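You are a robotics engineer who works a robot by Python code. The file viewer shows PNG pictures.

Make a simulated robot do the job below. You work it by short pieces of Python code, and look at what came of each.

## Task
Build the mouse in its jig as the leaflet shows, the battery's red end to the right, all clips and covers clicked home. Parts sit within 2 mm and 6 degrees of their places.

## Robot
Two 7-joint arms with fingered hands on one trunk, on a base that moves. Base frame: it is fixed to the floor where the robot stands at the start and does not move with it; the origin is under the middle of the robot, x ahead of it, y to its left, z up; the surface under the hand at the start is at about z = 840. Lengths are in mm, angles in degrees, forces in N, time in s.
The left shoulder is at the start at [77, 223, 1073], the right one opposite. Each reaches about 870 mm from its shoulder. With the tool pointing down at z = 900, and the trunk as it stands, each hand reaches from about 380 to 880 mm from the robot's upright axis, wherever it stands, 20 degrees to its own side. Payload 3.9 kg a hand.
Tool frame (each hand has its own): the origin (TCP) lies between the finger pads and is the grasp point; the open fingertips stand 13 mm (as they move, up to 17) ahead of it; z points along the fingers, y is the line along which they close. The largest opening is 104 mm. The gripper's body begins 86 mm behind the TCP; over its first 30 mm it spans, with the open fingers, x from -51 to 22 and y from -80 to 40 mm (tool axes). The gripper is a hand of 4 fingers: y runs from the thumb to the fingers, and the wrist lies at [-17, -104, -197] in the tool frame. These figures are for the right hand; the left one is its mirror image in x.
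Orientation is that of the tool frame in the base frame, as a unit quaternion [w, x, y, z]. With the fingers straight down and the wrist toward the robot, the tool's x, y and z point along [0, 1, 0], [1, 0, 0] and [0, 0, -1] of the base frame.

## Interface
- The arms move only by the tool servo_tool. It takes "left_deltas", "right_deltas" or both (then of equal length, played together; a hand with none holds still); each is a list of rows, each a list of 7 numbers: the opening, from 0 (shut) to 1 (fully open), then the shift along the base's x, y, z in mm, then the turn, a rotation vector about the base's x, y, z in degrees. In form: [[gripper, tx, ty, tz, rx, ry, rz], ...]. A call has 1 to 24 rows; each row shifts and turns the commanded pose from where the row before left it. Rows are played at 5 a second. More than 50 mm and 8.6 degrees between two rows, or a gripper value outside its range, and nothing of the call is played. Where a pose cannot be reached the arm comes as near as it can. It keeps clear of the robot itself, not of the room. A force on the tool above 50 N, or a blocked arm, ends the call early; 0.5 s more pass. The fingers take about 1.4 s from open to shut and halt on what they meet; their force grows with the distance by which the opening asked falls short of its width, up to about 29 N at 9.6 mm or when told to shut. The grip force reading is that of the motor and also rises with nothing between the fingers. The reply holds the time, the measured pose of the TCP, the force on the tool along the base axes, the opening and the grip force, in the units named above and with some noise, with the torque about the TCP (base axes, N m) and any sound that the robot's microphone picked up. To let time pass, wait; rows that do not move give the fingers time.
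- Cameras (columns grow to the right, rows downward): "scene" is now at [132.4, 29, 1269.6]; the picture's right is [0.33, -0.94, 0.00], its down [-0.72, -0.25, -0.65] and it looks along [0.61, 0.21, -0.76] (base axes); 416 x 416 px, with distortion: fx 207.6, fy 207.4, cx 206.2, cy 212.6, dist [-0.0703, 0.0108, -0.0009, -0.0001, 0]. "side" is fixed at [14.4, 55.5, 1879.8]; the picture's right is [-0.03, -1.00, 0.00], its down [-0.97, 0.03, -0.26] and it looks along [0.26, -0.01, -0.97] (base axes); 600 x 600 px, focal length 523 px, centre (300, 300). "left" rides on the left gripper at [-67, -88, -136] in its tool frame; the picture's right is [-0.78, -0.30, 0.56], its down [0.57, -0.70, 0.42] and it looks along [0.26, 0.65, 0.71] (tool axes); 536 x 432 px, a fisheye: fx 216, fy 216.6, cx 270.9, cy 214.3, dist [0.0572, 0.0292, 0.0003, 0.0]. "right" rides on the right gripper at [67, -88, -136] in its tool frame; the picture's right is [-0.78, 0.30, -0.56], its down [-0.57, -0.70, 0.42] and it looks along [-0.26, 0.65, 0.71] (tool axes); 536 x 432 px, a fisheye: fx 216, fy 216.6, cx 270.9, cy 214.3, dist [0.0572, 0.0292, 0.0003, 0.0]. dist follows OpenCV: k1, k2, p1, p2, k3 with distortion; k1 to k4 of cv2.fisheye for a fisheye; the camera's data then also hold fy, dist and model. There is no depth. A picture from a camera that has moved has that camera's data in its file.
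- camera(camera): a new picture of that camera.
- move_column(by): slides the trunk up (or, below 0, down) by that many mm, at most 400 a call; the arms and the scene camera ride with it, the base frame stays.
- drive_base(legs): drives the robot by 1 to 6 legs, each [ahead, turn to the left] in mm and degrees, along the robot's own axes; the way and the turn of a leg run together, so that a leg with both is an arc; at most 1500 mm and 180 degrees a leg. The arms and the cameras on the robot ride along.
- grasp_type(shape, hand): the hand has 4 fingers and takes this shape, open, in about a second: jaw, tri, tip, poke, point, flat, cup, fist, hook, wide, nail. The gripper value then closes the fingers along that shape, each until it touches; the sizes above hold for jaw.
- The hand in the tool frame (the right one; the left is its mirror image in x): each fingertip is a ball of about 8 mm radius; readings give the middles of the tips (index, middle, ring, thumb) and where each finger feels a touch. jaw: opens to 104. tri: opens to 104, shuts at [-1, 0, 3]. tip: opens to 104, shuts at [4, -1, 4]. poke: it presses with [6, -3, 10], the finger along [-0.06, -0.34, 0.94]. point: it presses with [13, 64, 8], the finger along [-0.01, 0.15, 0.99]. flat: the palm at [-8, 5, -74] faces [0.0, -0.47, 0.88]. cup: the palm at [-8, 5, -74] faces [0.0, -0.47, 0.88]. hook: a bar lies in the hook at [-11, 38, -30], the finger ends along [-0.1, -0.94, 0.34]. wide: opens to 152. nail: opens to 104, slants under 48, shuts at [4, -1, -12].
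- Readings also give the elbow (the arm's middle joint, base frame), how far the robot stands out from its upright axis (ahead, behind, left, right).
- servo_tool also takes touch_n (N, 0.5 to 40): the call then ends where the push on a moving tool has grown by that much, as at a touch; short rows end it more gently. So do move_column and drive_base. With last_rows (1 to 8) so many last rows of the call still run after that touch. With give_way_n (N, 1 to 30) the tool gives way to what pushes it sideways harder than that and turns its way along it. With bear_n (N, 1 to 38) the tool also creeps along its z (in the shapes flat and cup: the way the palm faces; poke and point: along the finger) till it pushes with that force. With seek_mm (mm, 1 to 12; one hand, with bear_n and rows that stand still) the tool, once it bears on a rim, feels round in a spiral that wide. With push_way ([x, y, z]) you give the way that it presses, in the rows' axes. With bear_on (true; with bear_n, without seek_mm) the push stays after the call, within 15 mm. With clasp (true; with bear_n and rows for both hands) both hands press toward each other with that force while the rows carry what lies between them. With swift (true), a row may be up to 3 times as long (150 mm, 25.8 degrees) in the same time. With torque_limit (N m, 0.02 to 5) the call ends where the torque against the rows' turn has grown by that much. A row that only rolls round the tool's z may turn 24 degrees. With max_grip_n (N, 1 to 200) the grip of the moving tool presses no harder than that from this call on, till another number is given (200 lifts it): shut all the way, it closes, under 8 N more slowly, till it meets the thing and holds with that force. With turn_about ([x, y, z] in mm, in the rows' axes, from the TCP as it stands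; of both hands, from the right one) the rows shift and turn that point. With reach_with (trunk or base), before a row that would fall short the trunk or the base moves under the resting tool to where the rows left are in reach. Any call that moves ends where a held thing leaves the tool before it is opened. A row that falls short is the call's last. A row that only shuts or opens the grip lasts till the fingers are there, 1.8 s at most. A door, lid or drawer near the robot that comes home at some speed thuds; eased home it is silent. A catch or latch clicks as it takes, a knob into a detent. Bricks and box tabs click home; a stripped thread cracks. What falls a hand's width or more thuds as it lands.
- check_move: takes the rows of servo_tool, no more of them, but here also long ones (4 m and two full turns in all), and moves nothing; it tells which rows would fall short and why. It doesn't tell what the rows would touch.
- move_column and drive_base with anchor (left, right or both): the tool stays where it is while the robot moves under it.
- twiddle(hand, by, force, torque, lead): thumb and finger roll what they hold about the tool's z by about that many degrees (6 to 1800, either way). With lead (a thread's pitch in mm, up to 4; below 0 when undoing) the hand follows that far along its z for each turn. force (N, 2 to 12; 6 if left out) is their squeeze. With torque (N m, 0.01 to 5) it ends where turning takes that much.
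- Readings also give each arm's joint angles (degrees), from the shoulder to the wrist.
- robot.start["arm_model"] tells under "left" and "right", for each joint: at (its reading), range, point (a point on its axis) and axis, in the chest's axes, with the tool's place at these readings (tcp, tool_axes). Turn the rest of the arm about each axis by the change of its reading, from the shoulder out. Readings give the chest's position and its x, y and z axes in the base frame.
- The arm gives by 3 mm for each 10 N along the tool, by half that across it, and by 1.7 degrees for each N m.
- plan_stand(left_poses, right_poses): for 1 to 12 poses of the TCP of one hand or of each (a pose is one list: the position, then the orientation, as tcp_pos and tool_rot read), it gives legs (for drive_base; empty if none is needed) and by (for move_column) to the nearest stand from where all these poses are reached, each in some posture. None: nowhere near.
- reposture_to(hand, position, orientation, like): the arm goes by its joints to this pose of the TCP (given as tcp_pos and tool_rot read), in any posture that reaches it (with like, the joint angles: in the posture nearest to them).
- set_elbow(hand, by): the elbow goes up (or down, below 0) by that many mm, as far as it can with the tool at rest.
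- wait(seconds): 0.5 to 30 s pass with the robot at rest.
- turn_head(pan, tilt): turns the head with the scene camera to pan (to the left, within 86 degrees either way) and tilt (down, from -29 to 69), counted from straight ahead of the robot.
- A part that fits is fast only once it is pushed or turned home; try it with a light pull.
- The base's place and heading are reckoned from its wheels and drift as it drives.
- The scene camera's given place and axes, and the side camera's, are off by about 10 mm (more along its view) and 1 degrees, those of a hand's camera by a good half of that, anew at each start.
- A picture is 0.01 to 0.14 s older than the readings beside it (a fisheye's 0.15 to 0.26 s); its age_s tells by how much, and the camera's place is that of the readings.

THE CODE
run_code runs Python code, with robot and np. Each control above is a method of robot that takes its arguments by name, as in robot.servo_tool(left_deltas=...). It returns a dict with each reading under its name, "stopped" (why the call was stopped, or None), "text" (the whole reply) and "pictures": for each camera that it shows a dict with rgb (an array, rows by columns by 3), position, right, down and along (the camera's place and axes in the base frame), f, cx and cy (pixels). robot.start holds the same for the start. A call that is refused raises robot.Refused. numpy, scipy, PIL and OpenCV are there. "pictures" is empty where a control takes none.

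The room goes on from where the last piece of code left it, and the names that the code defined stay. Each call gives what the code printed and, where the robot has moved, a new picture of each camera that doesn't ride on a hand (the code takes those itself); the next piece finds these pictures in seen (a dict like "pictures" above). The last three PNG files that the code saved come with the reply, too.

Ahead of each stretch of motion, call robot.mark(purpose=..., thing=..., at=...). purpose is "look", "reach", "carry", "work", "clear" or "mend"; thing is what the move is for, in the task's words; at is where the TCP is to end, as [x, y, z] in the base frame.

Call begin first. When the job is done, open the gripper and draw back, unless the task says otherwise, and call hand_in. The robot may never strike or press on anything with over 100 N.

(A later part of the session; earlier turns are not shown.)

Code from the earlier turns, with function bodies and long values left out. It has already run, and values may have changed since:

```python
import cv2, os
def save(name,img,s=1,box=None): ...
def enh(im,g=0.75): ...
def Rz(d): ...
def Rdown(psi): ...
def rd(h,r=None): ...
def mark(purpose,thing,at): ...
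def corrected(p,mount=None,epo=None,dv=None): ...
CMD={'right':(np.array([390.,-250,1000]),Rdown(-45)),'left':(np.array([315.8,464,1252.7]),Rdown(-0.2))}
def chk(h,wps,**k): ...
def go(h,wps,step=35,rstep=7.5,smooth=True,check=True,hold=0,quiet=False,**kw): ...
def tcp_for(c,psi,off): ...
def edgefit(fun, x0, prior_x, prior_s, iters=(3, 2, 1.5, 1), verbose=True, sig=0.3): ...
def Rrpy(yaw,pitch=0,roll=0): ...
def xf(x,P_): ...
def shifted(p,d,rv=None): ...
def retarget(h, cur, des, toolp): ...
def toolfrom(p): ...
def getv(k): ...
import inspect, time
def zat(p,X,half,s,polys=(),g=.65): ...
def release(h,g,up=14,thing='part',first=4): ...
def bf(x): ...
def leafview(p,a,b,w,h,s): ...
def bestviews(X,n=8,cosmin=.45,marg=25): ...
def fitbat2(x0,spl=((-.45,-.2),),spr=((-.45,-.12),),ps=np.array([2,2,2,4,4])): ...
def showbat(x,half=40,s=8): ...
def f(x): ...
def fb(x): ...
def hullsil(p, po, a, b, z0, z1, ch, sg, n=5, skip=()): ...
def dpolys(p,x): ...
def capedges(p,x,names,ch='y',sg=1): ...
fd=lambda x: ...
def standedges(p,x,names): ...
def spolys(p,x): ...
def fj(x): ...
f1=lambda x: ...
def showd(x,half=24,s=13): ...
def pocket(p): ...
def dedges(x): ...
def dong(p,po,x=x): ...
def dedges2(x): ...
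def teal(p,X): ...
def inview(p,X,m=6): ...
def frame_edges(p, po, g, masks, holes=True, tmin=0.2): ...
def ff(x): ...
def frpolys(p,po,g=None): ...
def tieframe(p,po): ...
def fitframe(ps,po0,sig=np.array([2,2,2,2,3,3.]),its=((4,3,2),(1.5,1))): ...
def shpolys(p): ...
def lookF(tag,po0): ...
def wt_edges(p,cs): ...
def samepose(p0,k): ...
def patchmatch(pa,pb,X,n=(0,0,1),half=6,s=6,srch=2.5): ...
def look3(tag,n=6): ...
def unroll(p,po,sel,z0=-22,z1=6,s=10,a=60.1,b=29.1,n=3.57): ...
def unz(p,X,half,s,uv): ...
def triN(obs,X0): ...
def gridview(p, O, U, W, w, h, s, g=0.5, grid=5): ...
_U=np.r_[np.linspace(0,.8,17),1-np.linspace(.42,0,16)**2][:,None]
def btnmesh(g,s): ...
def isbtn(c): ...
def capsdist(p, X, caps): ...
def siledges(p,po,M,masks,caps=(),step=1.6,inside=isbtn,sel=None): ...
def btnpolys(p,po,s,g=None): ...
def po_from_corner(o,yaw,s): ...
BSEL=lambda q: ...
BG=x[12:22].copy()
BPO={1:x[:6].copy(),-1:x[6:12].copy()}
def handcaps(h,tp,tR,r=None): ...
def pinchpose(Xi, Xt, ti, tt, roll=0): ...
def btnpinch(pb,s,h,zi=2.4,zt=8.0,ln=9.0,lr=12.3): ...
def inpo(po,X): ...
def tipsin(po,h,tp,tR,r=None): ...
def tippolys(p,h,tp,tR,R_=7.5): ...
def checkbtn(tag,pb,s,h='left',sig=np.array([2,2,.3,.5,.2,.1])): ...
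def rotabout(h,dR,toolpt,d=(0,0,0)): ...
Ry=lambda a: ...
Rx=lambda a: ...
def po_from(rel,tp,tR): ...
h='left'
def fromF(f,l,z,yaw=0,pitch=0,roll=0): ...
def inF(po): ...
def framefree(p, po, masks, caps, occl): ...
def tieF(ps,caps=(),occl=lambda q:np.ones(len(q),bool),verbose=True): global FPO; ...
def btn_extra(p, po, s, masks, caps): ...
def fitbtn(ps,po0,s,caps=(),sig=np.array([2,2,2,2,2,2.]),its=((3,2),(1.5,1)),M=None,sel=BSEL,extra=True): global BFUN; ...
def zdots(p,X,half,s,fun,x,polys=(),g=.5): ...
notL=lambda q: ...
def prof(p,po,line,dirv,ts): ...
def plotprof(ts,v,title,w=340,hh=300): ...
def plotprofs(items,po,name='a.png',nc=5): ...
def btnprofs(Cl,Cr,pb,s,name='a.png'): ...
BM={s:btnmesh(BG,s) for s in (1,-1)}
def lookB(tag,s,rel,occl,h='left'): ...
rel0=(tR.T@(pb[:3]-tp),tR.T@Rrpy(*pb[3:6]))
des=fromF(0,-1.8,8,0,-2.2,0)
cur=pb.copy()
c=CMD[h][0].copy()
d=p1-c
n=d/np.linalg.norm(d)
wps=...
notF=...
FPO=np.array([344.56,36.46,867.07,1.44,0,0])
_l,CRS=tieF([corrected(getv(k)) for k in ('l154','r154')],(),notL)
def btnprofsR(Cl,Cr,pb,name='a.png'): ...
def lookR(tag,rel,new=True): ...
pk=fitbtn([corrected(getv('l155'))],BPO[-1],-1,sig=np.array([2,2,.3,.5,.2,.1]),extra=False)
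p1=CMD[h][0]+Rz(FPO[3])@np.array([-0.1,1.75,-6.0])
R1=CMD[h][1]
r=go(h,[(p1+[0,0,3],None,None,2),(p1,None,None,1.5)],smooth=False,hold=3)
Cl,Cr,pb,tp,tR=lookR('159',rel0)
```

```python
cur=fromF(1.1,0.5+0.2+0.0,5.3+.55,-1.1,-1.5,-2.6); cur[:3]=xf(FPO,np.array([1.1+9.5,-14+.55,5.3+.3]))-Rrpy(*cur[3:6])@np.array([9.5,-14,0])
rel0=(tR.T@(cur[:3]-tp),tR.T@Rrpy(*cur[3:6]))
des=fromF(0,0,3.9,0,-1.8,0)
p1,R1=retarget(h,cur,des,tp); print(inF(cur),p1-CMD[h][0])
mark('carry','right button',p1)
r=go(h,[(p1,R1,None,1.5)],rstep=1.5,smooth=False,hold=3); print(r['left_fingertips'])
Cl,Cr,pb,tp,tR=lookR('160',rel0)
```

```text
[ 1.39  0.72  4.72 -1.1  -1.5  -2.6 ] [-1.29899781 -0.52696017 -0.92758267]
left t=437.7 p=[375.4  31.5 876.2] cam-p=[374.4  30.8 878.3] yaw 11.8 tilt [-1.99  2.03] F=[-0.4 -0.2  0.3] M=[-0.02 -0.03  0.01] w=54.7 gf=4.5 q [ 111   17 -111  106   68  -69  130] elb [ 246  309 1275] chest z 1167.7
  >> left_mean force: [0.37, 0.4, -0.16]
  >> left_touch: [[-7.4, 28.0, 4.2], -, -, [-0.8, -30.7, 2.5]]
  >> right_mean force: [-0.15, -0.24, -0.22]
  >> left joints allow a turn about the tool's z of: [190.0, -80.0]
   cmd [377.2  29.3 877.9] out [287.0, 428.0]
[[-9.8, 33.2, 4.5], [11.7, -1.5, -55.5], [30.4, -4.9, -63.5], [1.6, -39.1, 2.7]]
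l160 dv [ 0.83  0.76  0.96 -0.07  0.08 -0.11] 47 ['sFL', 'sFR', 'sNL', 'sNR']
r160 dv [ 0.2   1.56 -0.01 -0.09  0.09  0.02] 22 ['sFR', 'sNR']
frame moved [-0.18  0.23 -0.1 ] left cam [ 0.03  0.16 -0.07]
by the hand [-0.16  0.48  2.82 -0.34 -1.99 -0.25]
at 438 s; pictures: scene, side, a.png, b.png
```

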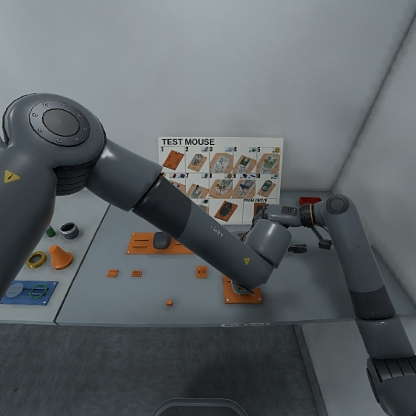

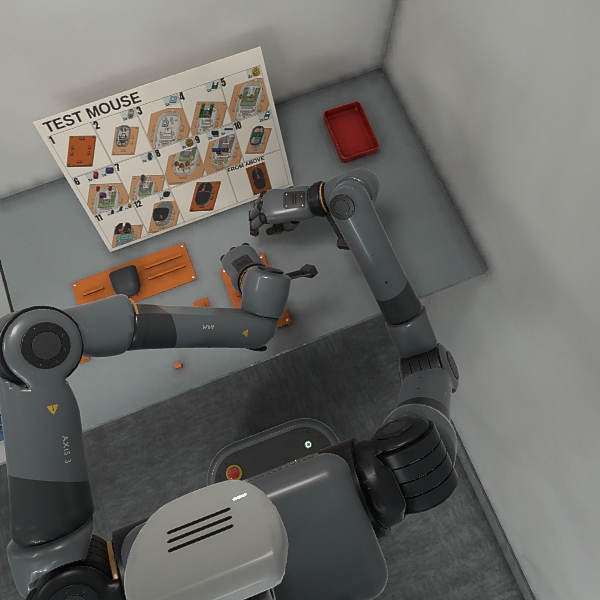

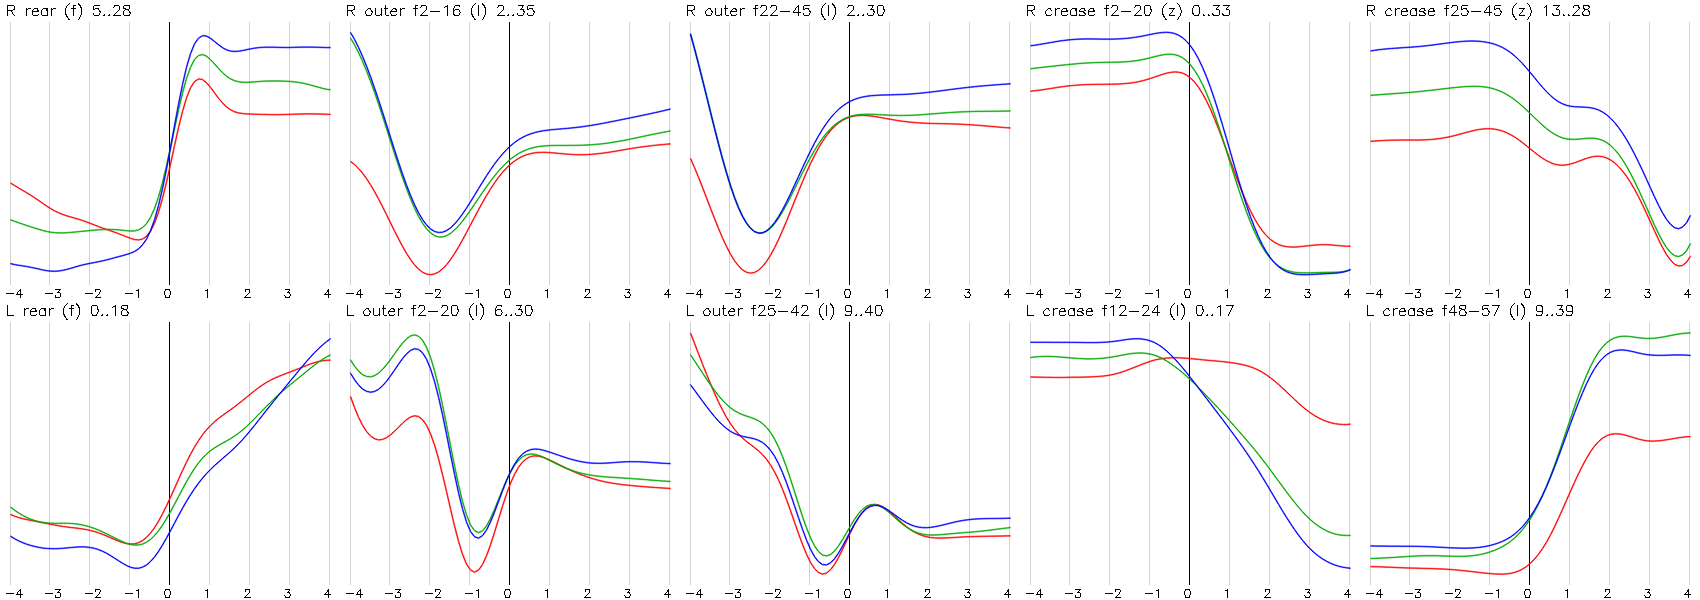

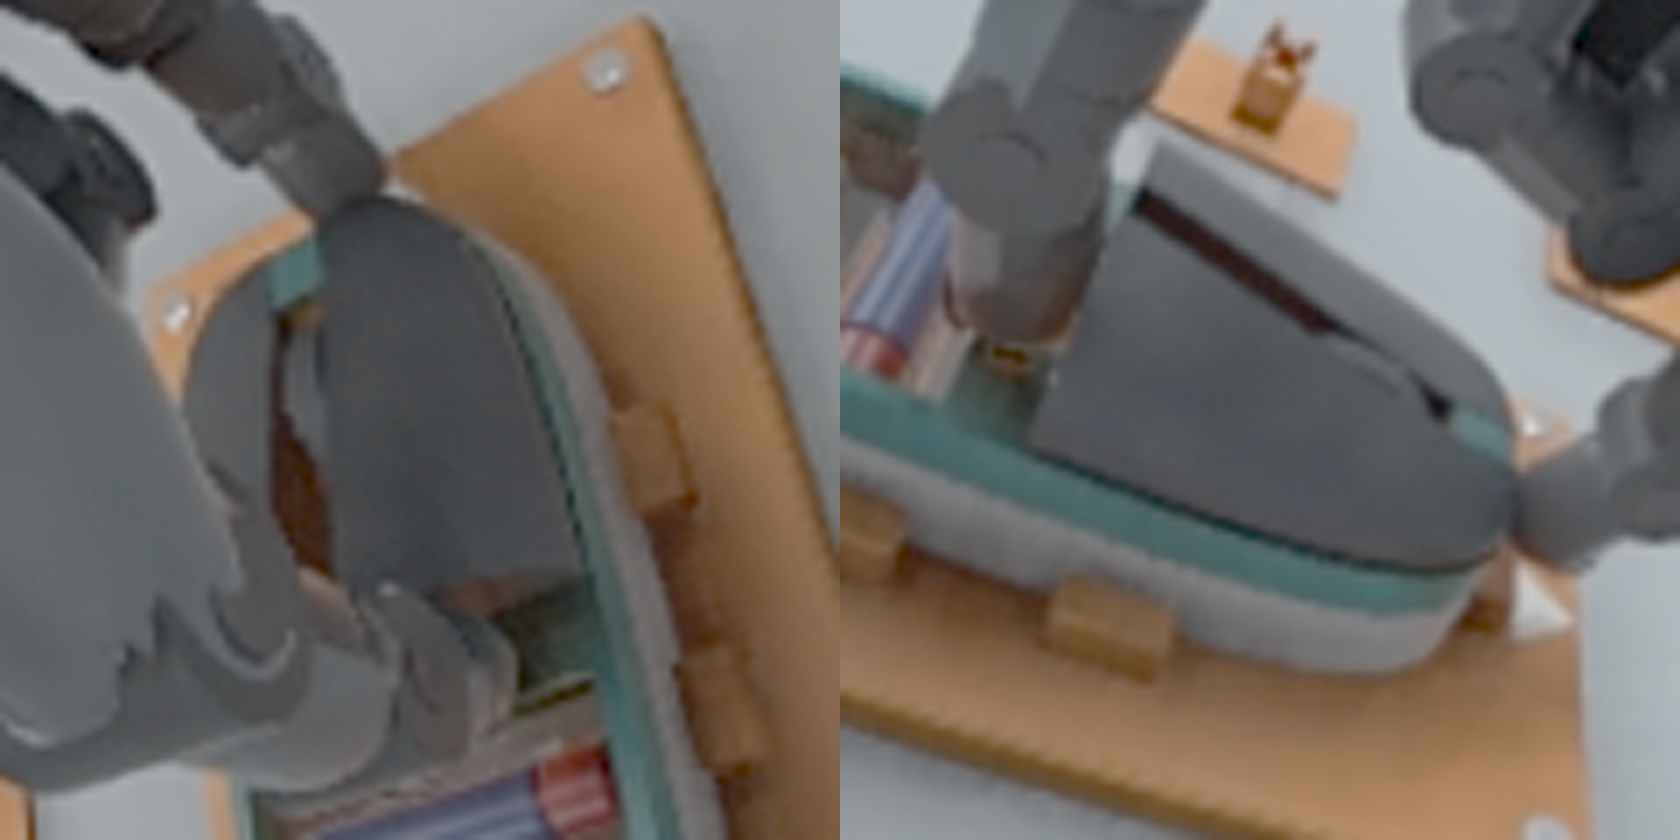

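```python
z0=rd(h)[0][2]
p1=CMD[h][0]+Rz(FPO[3])@np.array([0.65,-0.45,0])
mark('carry','right button',p1-[0,0,2])
r=go(h,[(p1,None,None,2),(p1-[0,0,4.5],None,None,.75)],smooth=False,touch_n=2.5); print(r['left_fingertips'],'sank',rd(h)[0][2]-z0)
CMD[h]=(np.r_[p1[:2],CMD[h][0][2]],R1); time.sleep(.3)
Cl,Cr,pb,tp,tR=lookR('161',rel0)
```

```text
left t=439.4 p=[376.4  30.7 876.8] cam-p=[375.5  30.4 877.3] yaw 11.8 tilt [-2.1   1.99] F=[0.4 0.4 1.9] M=[-0.02 -0.   -0.05] w=54.1 gf=5.1 q [ 110   17 -111  105   68  -69  130] elb [ 245  312 1275] chest z 1167.7
  >> left_touch: [[-8.9, 27.7, 4.6], -, -, [-1.3, -32.1, 3.9]]
  >> left joints allow a turn about the tool's z of: [190.0, -80.0]
  >> stopped in row 6 (left hand): the force on the tool changed by as much as was asked; the commanded pose now lies on the row's line, as far along as the tool got
  STOPPED: stopped in row 6 (left hand): the force on the tool changed by as much as was asked; the commanded pose now lies on the row's line, as far along as the tool got
   cmd [376.4  30.7 876.8] out [288.0, 427.0]
[[-9.8, 33.2, 4.5], [11.7, -1.5, -55.5], [30.4, -4.9, -63.5], [0.7, -37.9, 1.6]] sank 0.599999999999909
l161 dv [ 0.43  0.58  0.46 -0.07  0.08 -0.1 ] 47 ['sFL', 'sFR', 'sNL', 'sNR']
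r161 dv [ 0.27  1.47 -0.21 -0.09  0.1   0.01] 22 ['sFR', 'sNR']
frame moved [ 0.05  0.06 -0.06] left cam [-0.17  0.23 -0.17]
by the hand [ 0.35 -0.03  1.28 -0.35 -1.88 -0.29]
at 439 s; pictures: scene, side, a.png, b.png
```

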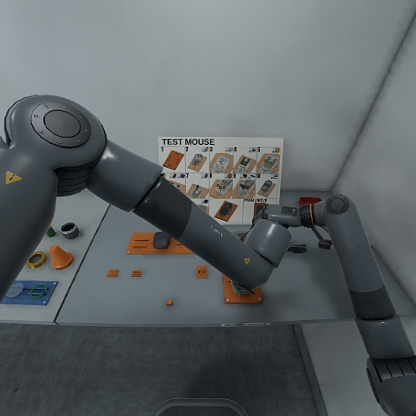

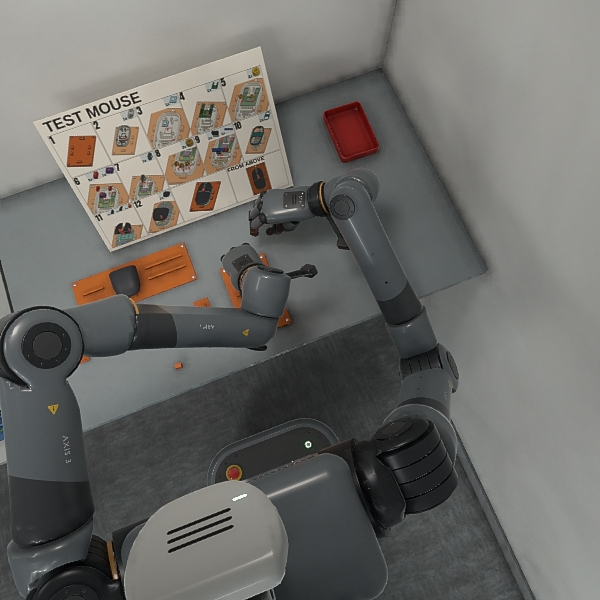

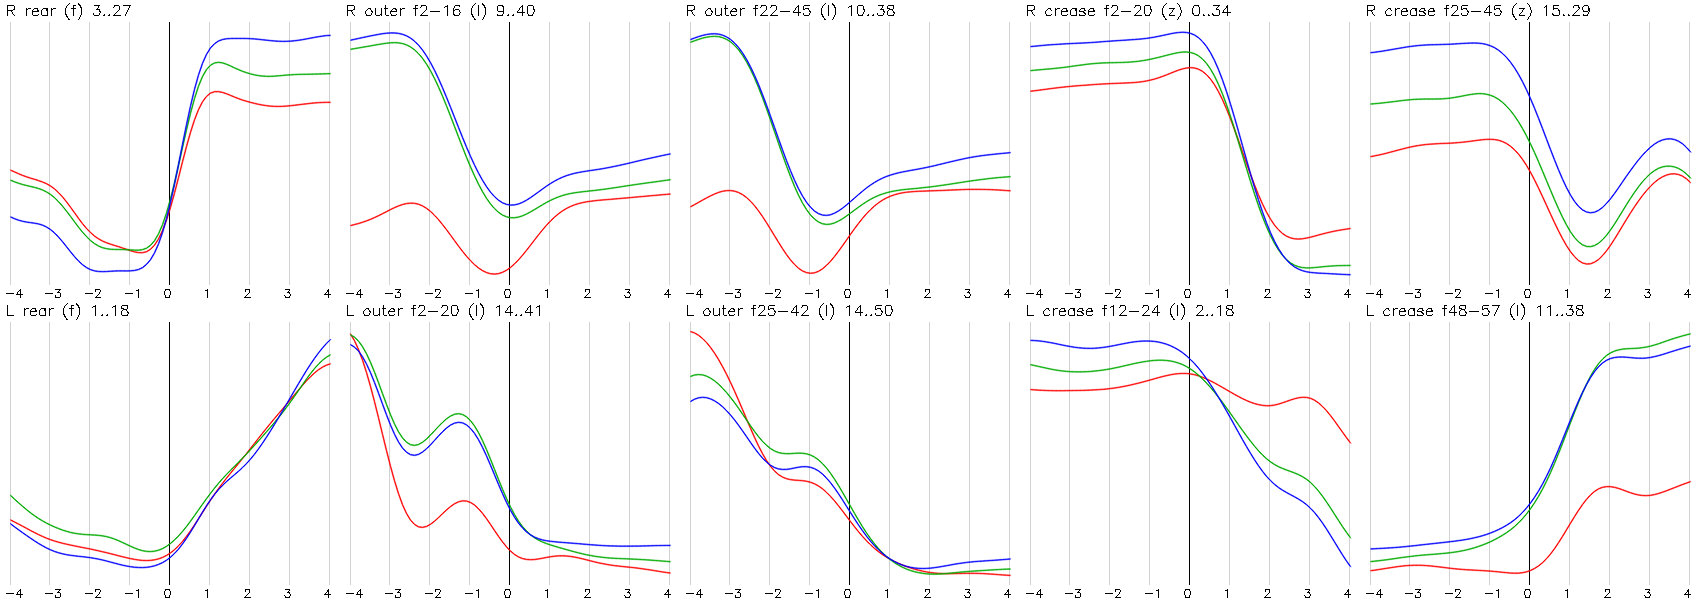

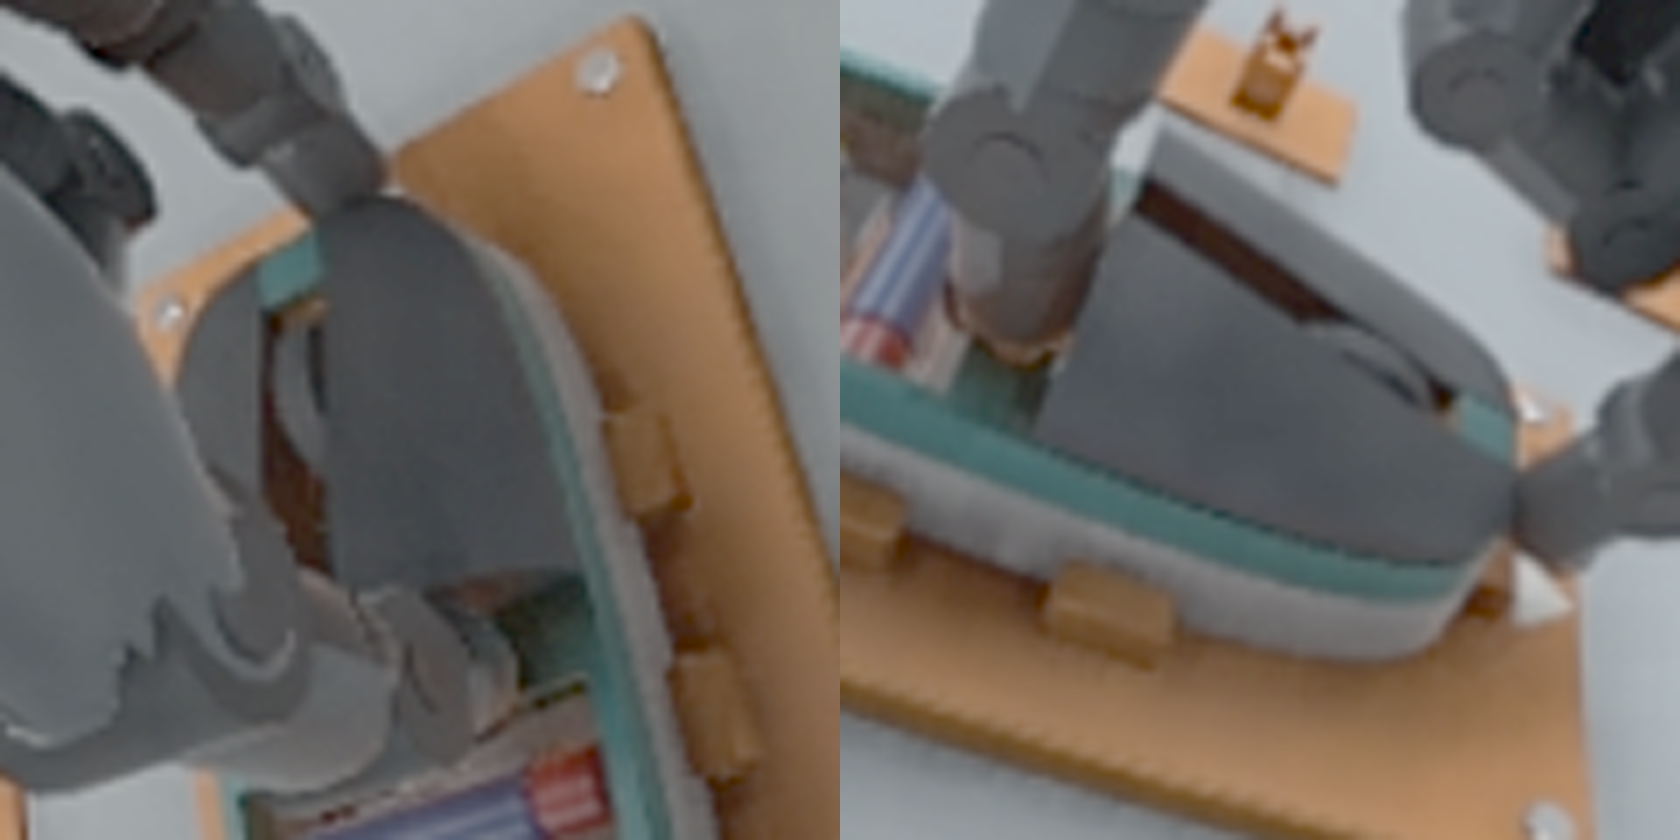

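```python
z0=rd(h)[0][2]; c=CMD[h][0].copy(); c[2]=min(c[2],875.2)
mark('work','right button',c-[0,0,2])
r=go(h,[(c,None,None,1.5),(c-[0,0,3.5],None,None,.7)],smooth=False,touch_n=5); print(r['left_fingertips'],'sank',rd(h)[0][2]-z0)
CMD[h]=(np.r_[c[:2],CMD[h][0][2]],R1); time.sleep(.3)
Cl,Cr,pb,tp,tR=lookR('162',rel0)
```

```text
left t=441.1 p=[376.7  30.2 876.5] cam-p=[377.1  29.8 877.4] yaw 12.2 tilt [-2.21  1.95] F=[-0.7  0.9  3.3] M=[-0.01  0.06  0.02] w=54.5 gf=5.2 q [ 110   17 -111  105   68  -69  130] elb [ 247  310 1269] chest z 1167.7
  >> left_touch: [[-8.2, 28.0, 4.5], -, -, [0.2, -32.9, 3.6]]
  >> left joints allow a turn about the tool's z of: [190.0, -80.0]
  >> stopped in row 6 (left hand): the force on the tool changed by as much as was asked; the commanded pose now lies on the row's line, as far along as the tool got
  STOPPED: stopped in row 6 (left hand): the force on the tool changed by as much as was asked; the commanded pose now lies on the row's line, as far along as the tool got
   cmd [376.7  30.2 876.5] out [288.0, 427.0]
[[-9.8, 33.2, 4.5], [11.7, -1.5, -55.5], [30.4, -4.9, -63.5], [0.7, -37.9, 1.6]] sank -0.2999999999999545
l162 dv [-0.58  0.87  0.06 -0.09  0.1  -0.07] 46 ['sFL', 'sFR', 'sNL', 'sNR']
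r162 dv [ 0.38  1.42 -0.39 -0.09  0.09  0.01] 22 ['sFR', 'sNR']
frame moved [ 0.1  -0.   -0.02] left cam [-0.33  0.36 -0.01]
by the hand [ 0.54 -0.39  1.09  0.06 -1.77 -0.34]
at 441 s; pictures: scene, side, a.png, b.png
```

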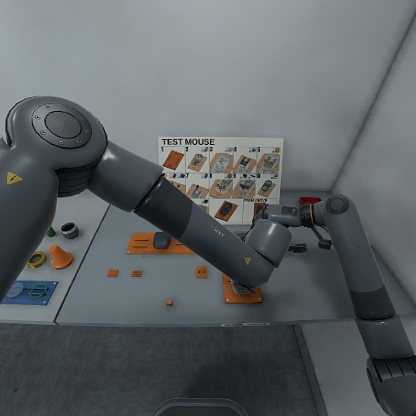

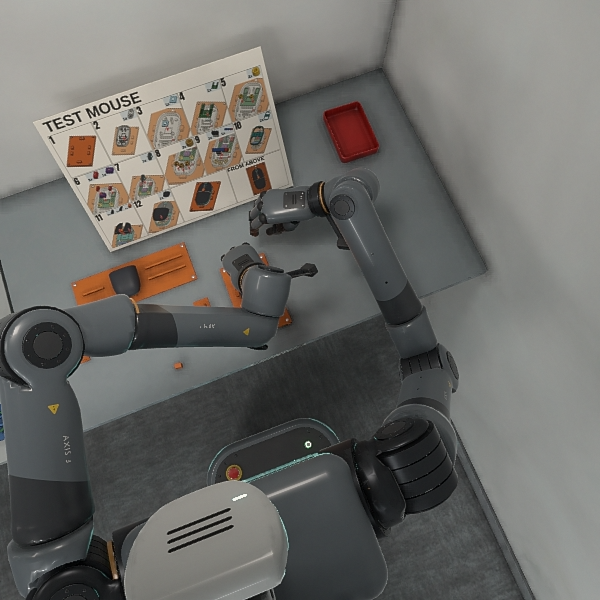

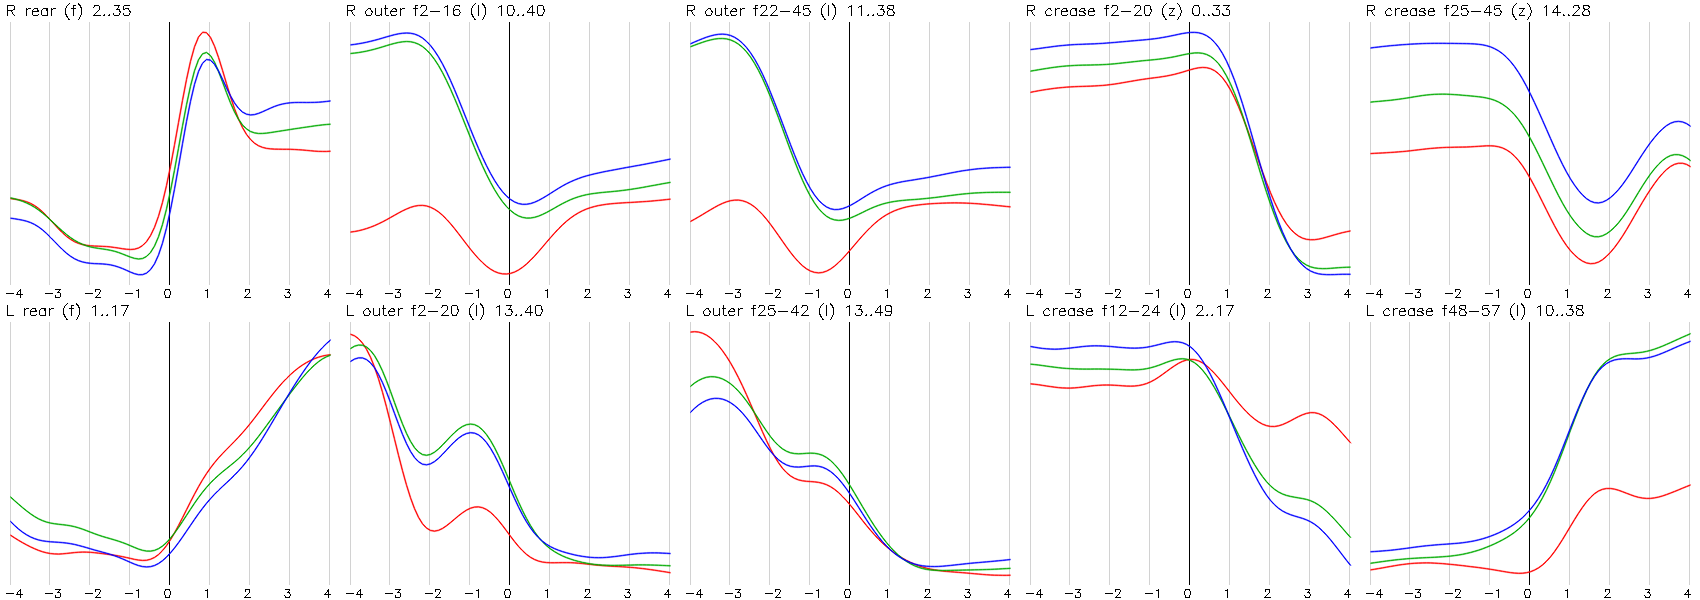

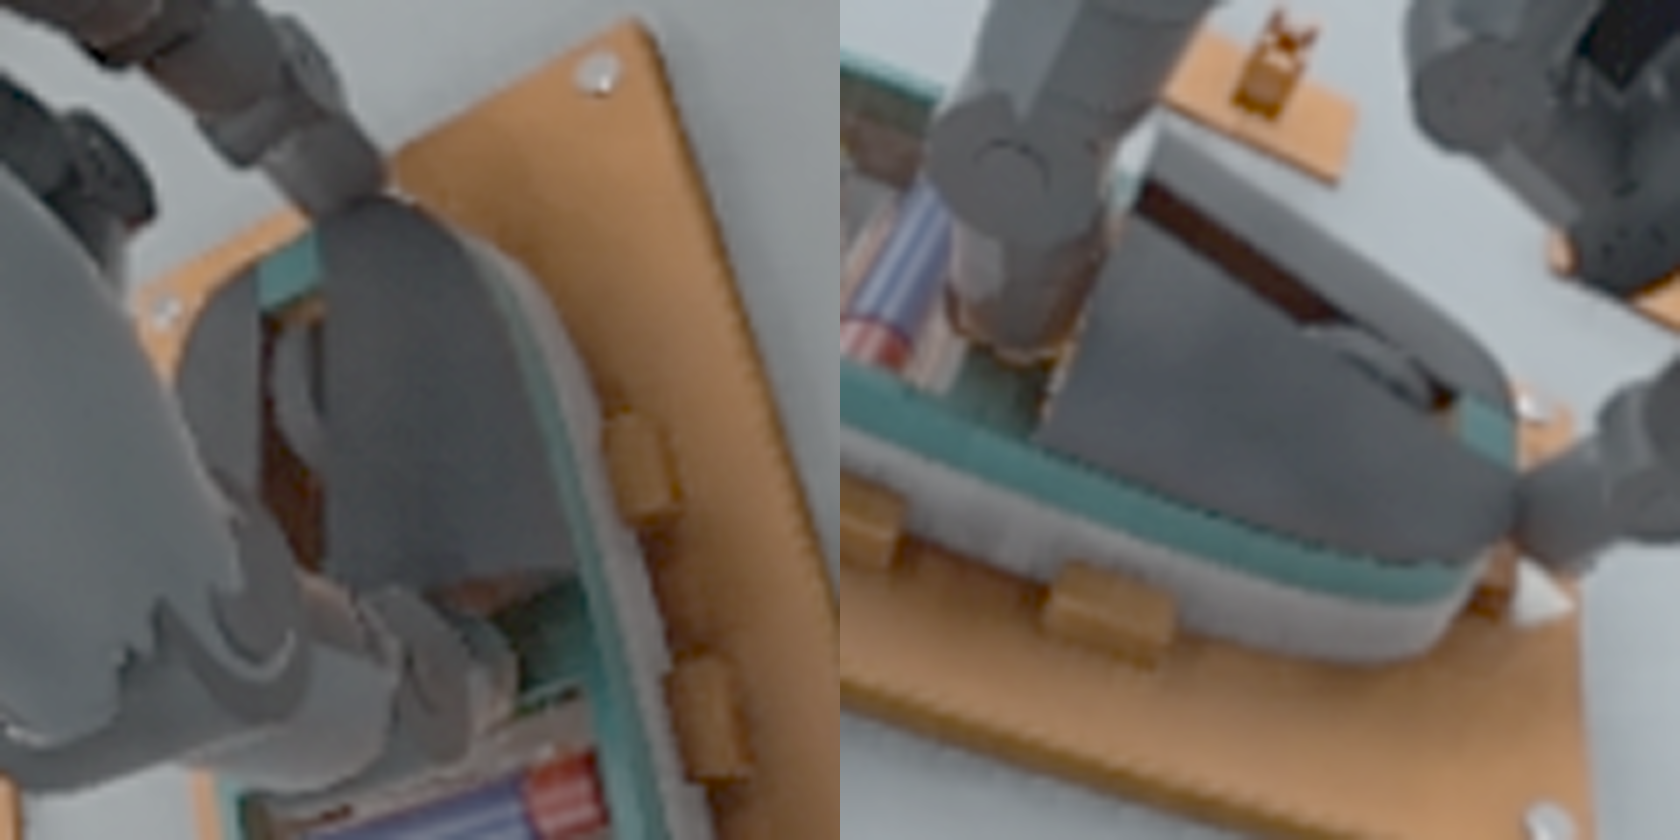

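```python
off=CMD[h][0]-tp; print(off); off=np.array([1.8,-1.2,0])
CMD[h]=(np.r_[c[:2],876.5],R1)
c=release('left',.62,up=22,thing='right button',first=4)
Rp=Rdown(10); Xp=xf(FPO,np.array([10,-14,2.6+12.3+8.3+3]))
tg=tcp_for(Xp,Rp,(-1.5,-16.5,3.3))+off; print(tg,c)
mark('work','right button',tg-[0,0,3])
r=go(h,[(np.r_[(c[:2]+tg[:2])/2,c[2]+5],None,.38),(tg+[0,0,2],Rp,.15),(tg,Rp,.15)],hold=2); print(r['left_fingertips'])
Cl,Cr=look3('163',8); Cr=samepose(CRS,'r163'); tp,tR=toolfrom(Cl); print(tipsin(FPO,h,tp,tR))
p0=fromF(0.15,0.35,1.1,0,-1,0); btnprofsR(Cl,Cr,p0); X=xf(p0,np.array([25,-14,2.]))
save('b.png',np.hstack([zat(Cl,X,60,7,tippolys(Cl,h,tp,tR),g=.45),zat(Cr,X,60,7,tippolys(Cr,h,tp,tR),g=.45)]))
```

```text
[ 1.86480343 -1.90544148 -0.63852659]
left t=442.8 p=[375.5  30.9 898.3] cam-p=[376.2  30.1 898.6] yaw 12.2 tilt [-2.01  1.94] F=[ 0.1 -0.   0.3] M=[ 0.03 -0.01 -0.02] w=64.0 gf=0.0 q [ 112   19 -109  107   70  -70  128] elb [ 244  317 1284] chest z 1167.7
  >> left joints allow a turn about the tool's z of: [190.0, -80.0]
[372.69879844  25.84374098 896.57      ] [377.89081533  28.84396226 898.5       ]
left t=444.8 p=[370.   30.1 894.3] cam-p=[370.9  28.  896.8] yaw 9.9 tilt [-0.14  0.18] F=[-0.7 -0.4  0. ] M=[ 0.03  0.01 -0.03] w=16.9 gf=0.0 q [ 112   20 -110  110   65  -69  131] elb [ 244  321 1284] chest z 1167.7
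  >> left_mean force: [0.11, -0.15, 0.38]
  >> right_mean force: [-0.2, 0.11, -0.24]
  >> left joints allow a turn about the tool's z of: [200.0, -80.0]
   cmd [372.7  25.8 896.6] out [285.0, 428.0]
[[-8.0, 12.6, 3.2], [11.6, -3.9, -46.0], [30.2, -7.4, -54.6], [-0.3, -16.0, 2.2]]
l163 dv [-0.27  0.53 -0.02 -0.01  0.11 -0.09] 47 ['sFL', 'sFR', 'sNL', 'sNR']
r163 dv [ 0.09  1.56 -0.08 -0.08  0.08  0.02] 22 ['sFR', 'sNR']
[[ 39.3 -14.8  26.2]
 [  9.9 -11.3  27.4]]
at 445 s; pictures: scene, side, a.png, b.png
```

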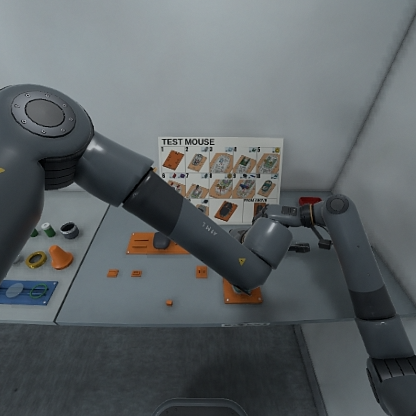

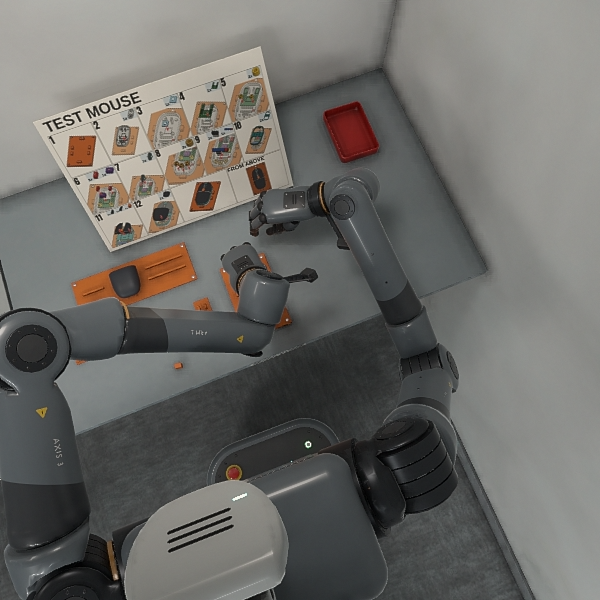

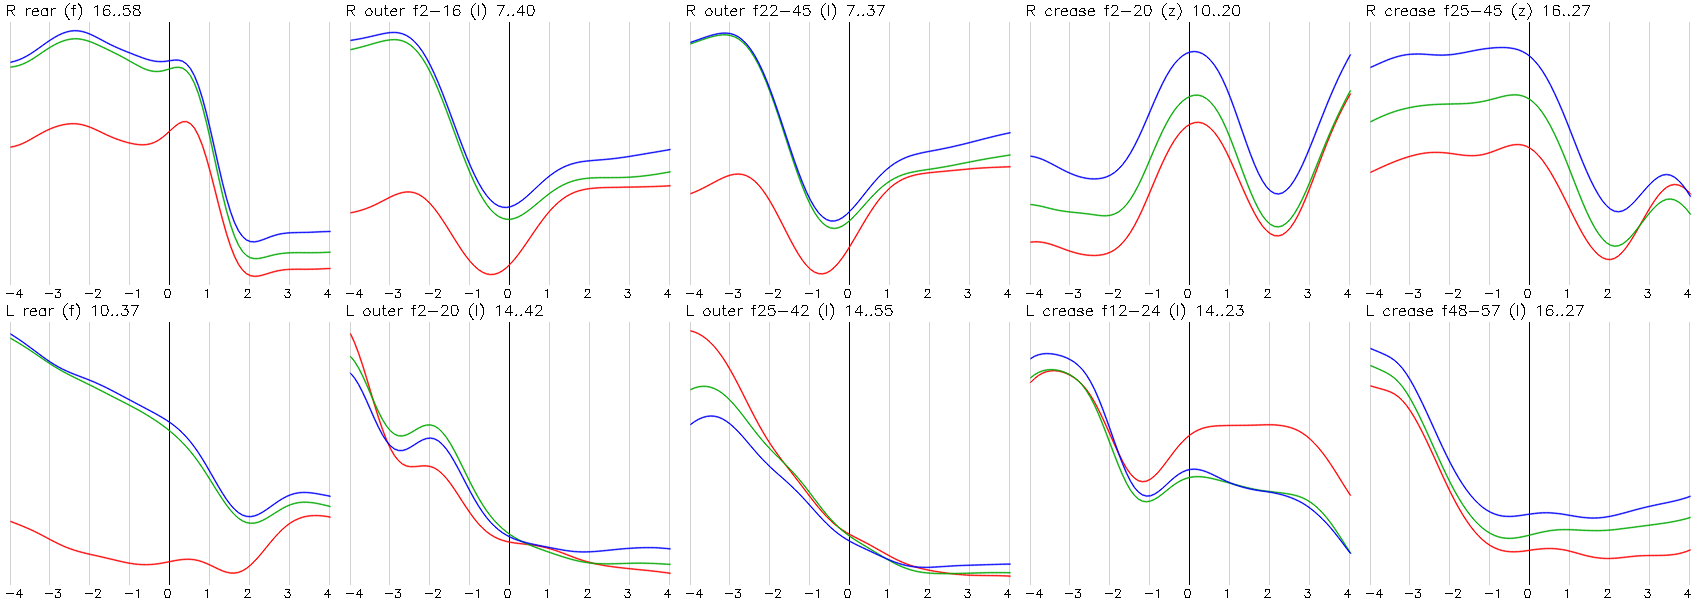

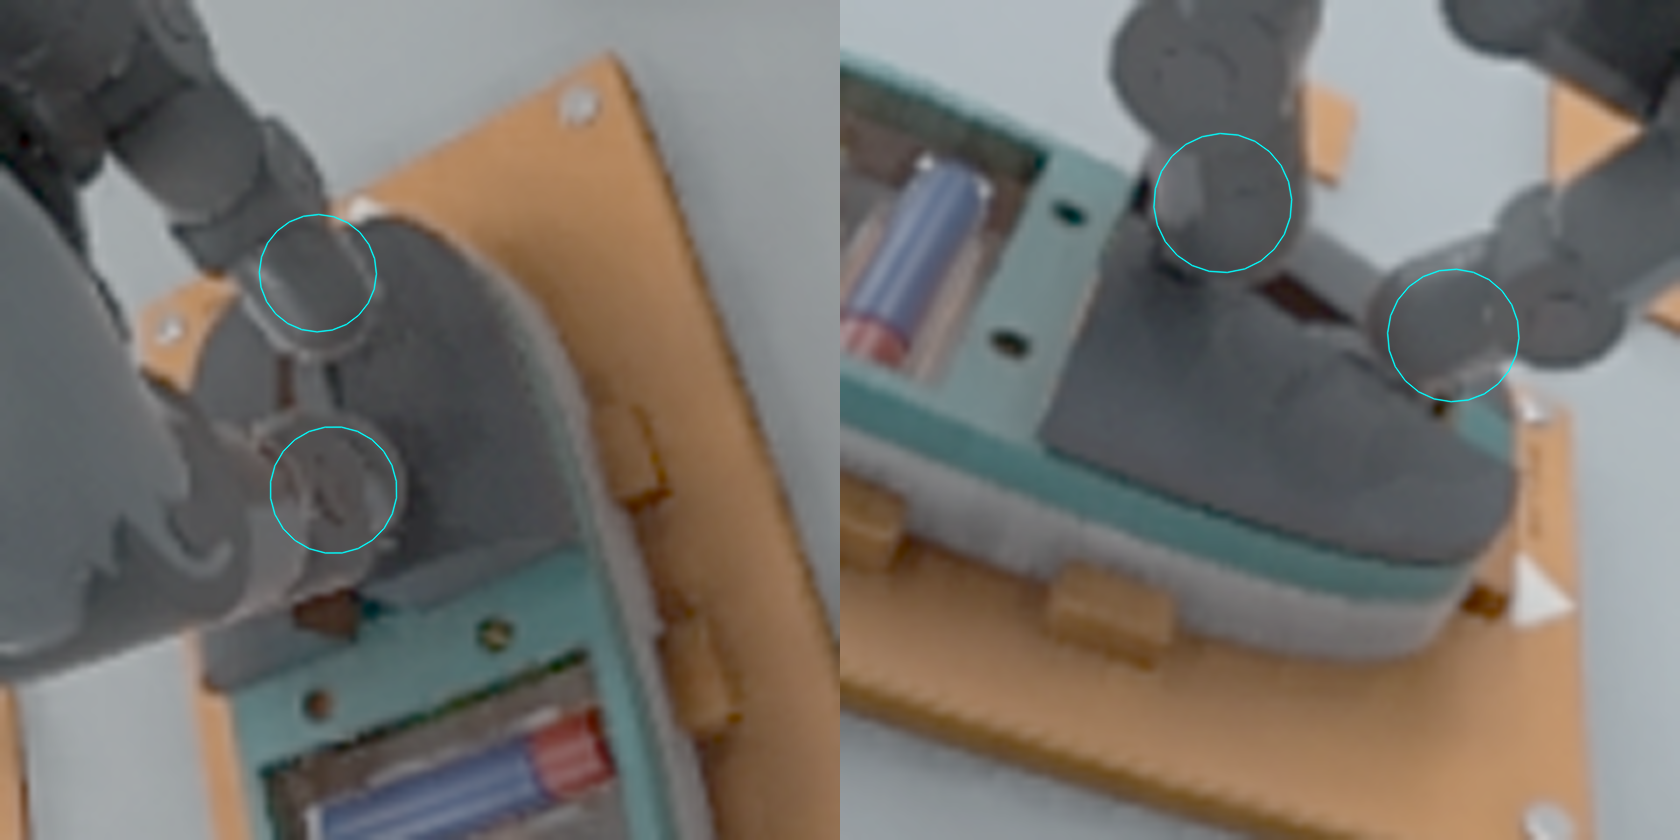

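```python
c=CMD[h][0]+Rz(FPO[3])@np.array([1.2,-2.4,0]); z0=rd(h)[0][2]
mark('work','right button',c-[0,0,5.5])
r=go(h,[(c-[0,0,2],None,None,2),(c-[0,0,11],None,None,1.0)],smooth=False,touch_n=7); print(r['left_fingertips'],'sank',rd(h)[0][2]-z0)
CMD[h]=(np.r_[c[:2],CMD[h][0][2]],Rp); time.sleep(.3)
Cl,Cr=look3('164',8); Cr=samepose(CRS,'r164'); tp,tR=toolfrom(Cl); print(tipsin(FPO,h,tp,tR))
btnprofsR(Cl,Cr,p0)
save('b.png',np.hstack([zat(Cl,X,60,7,g=.45),zat(Cr,X,60,7,g=.45)]))
```

```text
left t=446.9 p=[371.8  25.2 893.5] cam-p=[372.5  25.1 894.3] yaw 9.9 tilt [-0.1  0.2] F=[1.9 0.2 1.9] M=[0.   0.01 0.01] w=16.9 gf=0.0 q [ 111   20 -110  108   65  -69  131] elb [ 247  317 1282] chest z 1167.7
  >> left_touch: [-, -, -, [1.7, -19.2, 11.5]]
  >> left joints allow a turn about the tool's z of: [190.0, -80.0]
  >> heard: snap
  >> stopped in row 8 (left hand): the force on the tool changed by as much as was asked; the commanded pose now lies on the row's line, as far along as the tool got
  STOPPED: stopped in row 8 (left hand): the force on the tool changed by as much as was asked; the commanded pose now lies on the row's line, as far along as the tool got
   cmd [371.8  25.2 893.5] out [286.0, 427.0]
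[[-7.8, 14.6, 4.4], [11.8, -2.9, -46.2], [30.2, -7.6, -54.2], [0.3, -17.0, 2.9]] sank -0.7999999999999545
l164 dv [ 0.28  0.8   0.49 -0.03  0.16 -0.13] 44 ['sFR', 'sNL', 'sNR']
r164 dv [ 0.43  1.42 -0.38 -0.09  0.11  0.01] 23 ['sFR', 'sNR']
[[ 43.3 -17.1  22.9]
 [ 10.9 -13.7  24.5]]
at 447 s; pictures: scene, side, a.png, b.png
```

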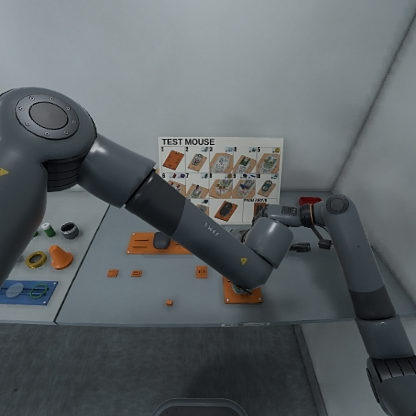

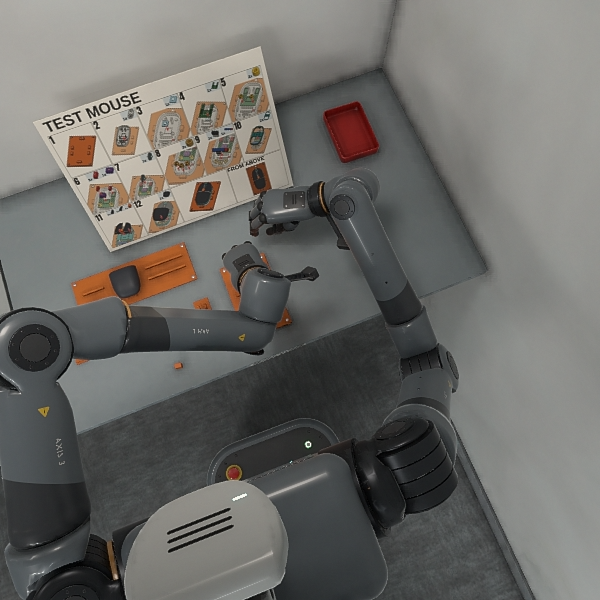

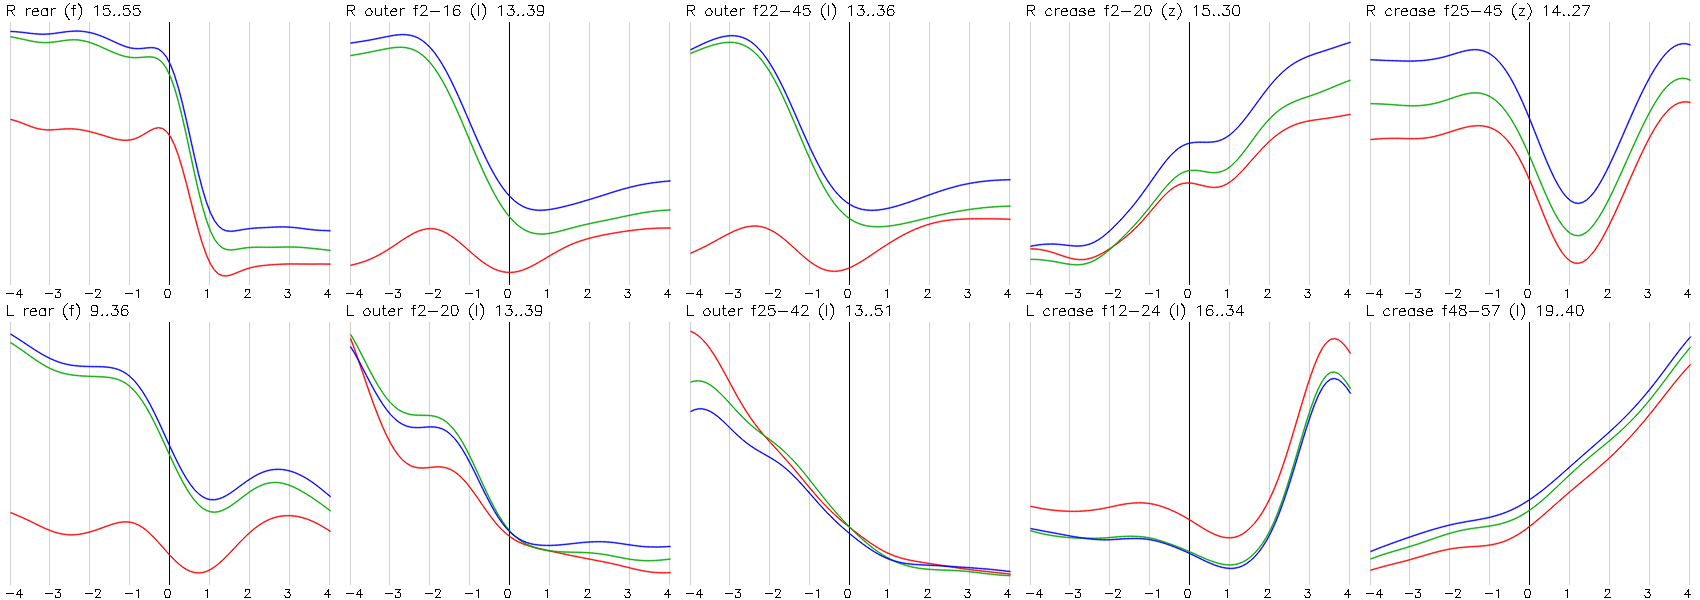

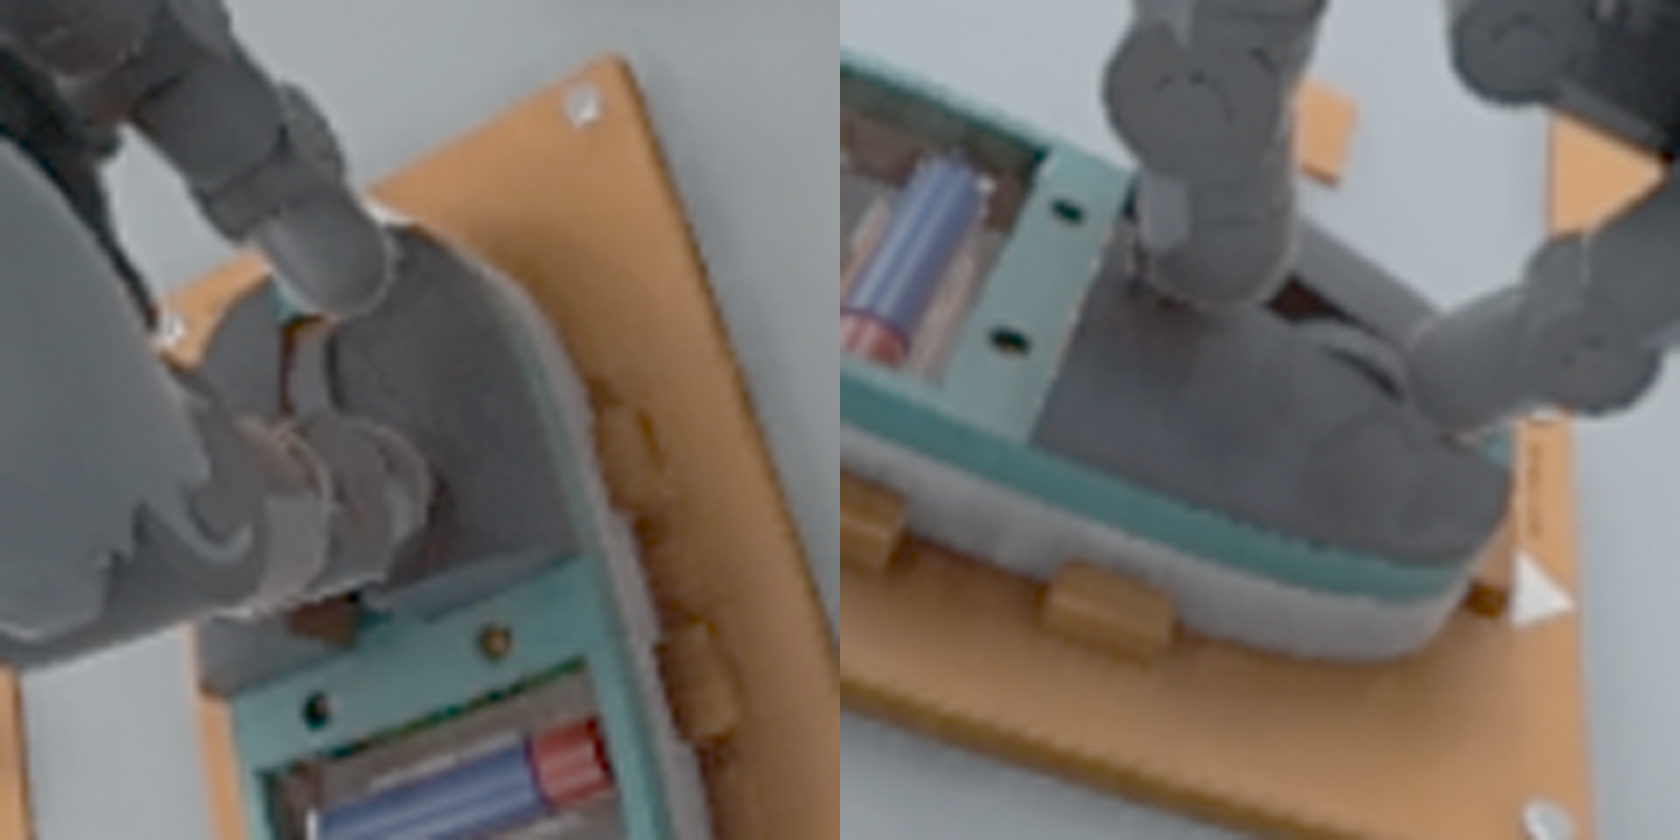

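```python
XD=np.array([262,228,850.]); bv=bestviews(XD,14,marg=25); print(bv)
ks=[k for _,k,_ in bv[:12]]; ims=[]
for k in ks:
    p=corrected(getv(k)); half=int(np.clip(20*216/np.linalg.norm(XD-p['position']),10,150)); im=cv2.resize(zat(p,XD,half,12,g=.7),(400,400),interpolation=cv2.INTER_AREA); cv2.putText(im,k+' %d'%half,(5,20),0,.7,(255,255,255),2); ims.append(im)
save('a.png',np.vstack([np.hstack(ims[i:i+4]) for i in (0,4,8)]))
ims=[enh(leafview(corrected(getv(k)),-118,78,50,30,16),.7) for k in ('l89','l88','l148','l157')]
save('b.png',np.vstack([np.hstack(ims[:2]),np.hstack(ims[2:4])]))
```

```text
[(147, 'l75', [263, 220, 997]), (201, 'l13', [222, 121, 1016]), (236, 'l125', [260, 418, 989]), (295, 'l86', [204, -19, 1001]), (308, 'r144', [282, -43, 994]), (308, 'r84', [286, -55, 968]), (314, 'l150', [291, -28, 1029]), (318, 'l102', [209, -44, 1004]), (329, 'r13', [270, -42, 1037]), (337, 'l106', [222, -77, 987]), (338, 'l159', [299, -58, 1026]), (386, 'r102', [348, -120, 992]), (388, 'r26', [387, -111, 992]), (456, '1right', [138, 39, 1245])]
at 447 s; pictures: a.png, b.png
```

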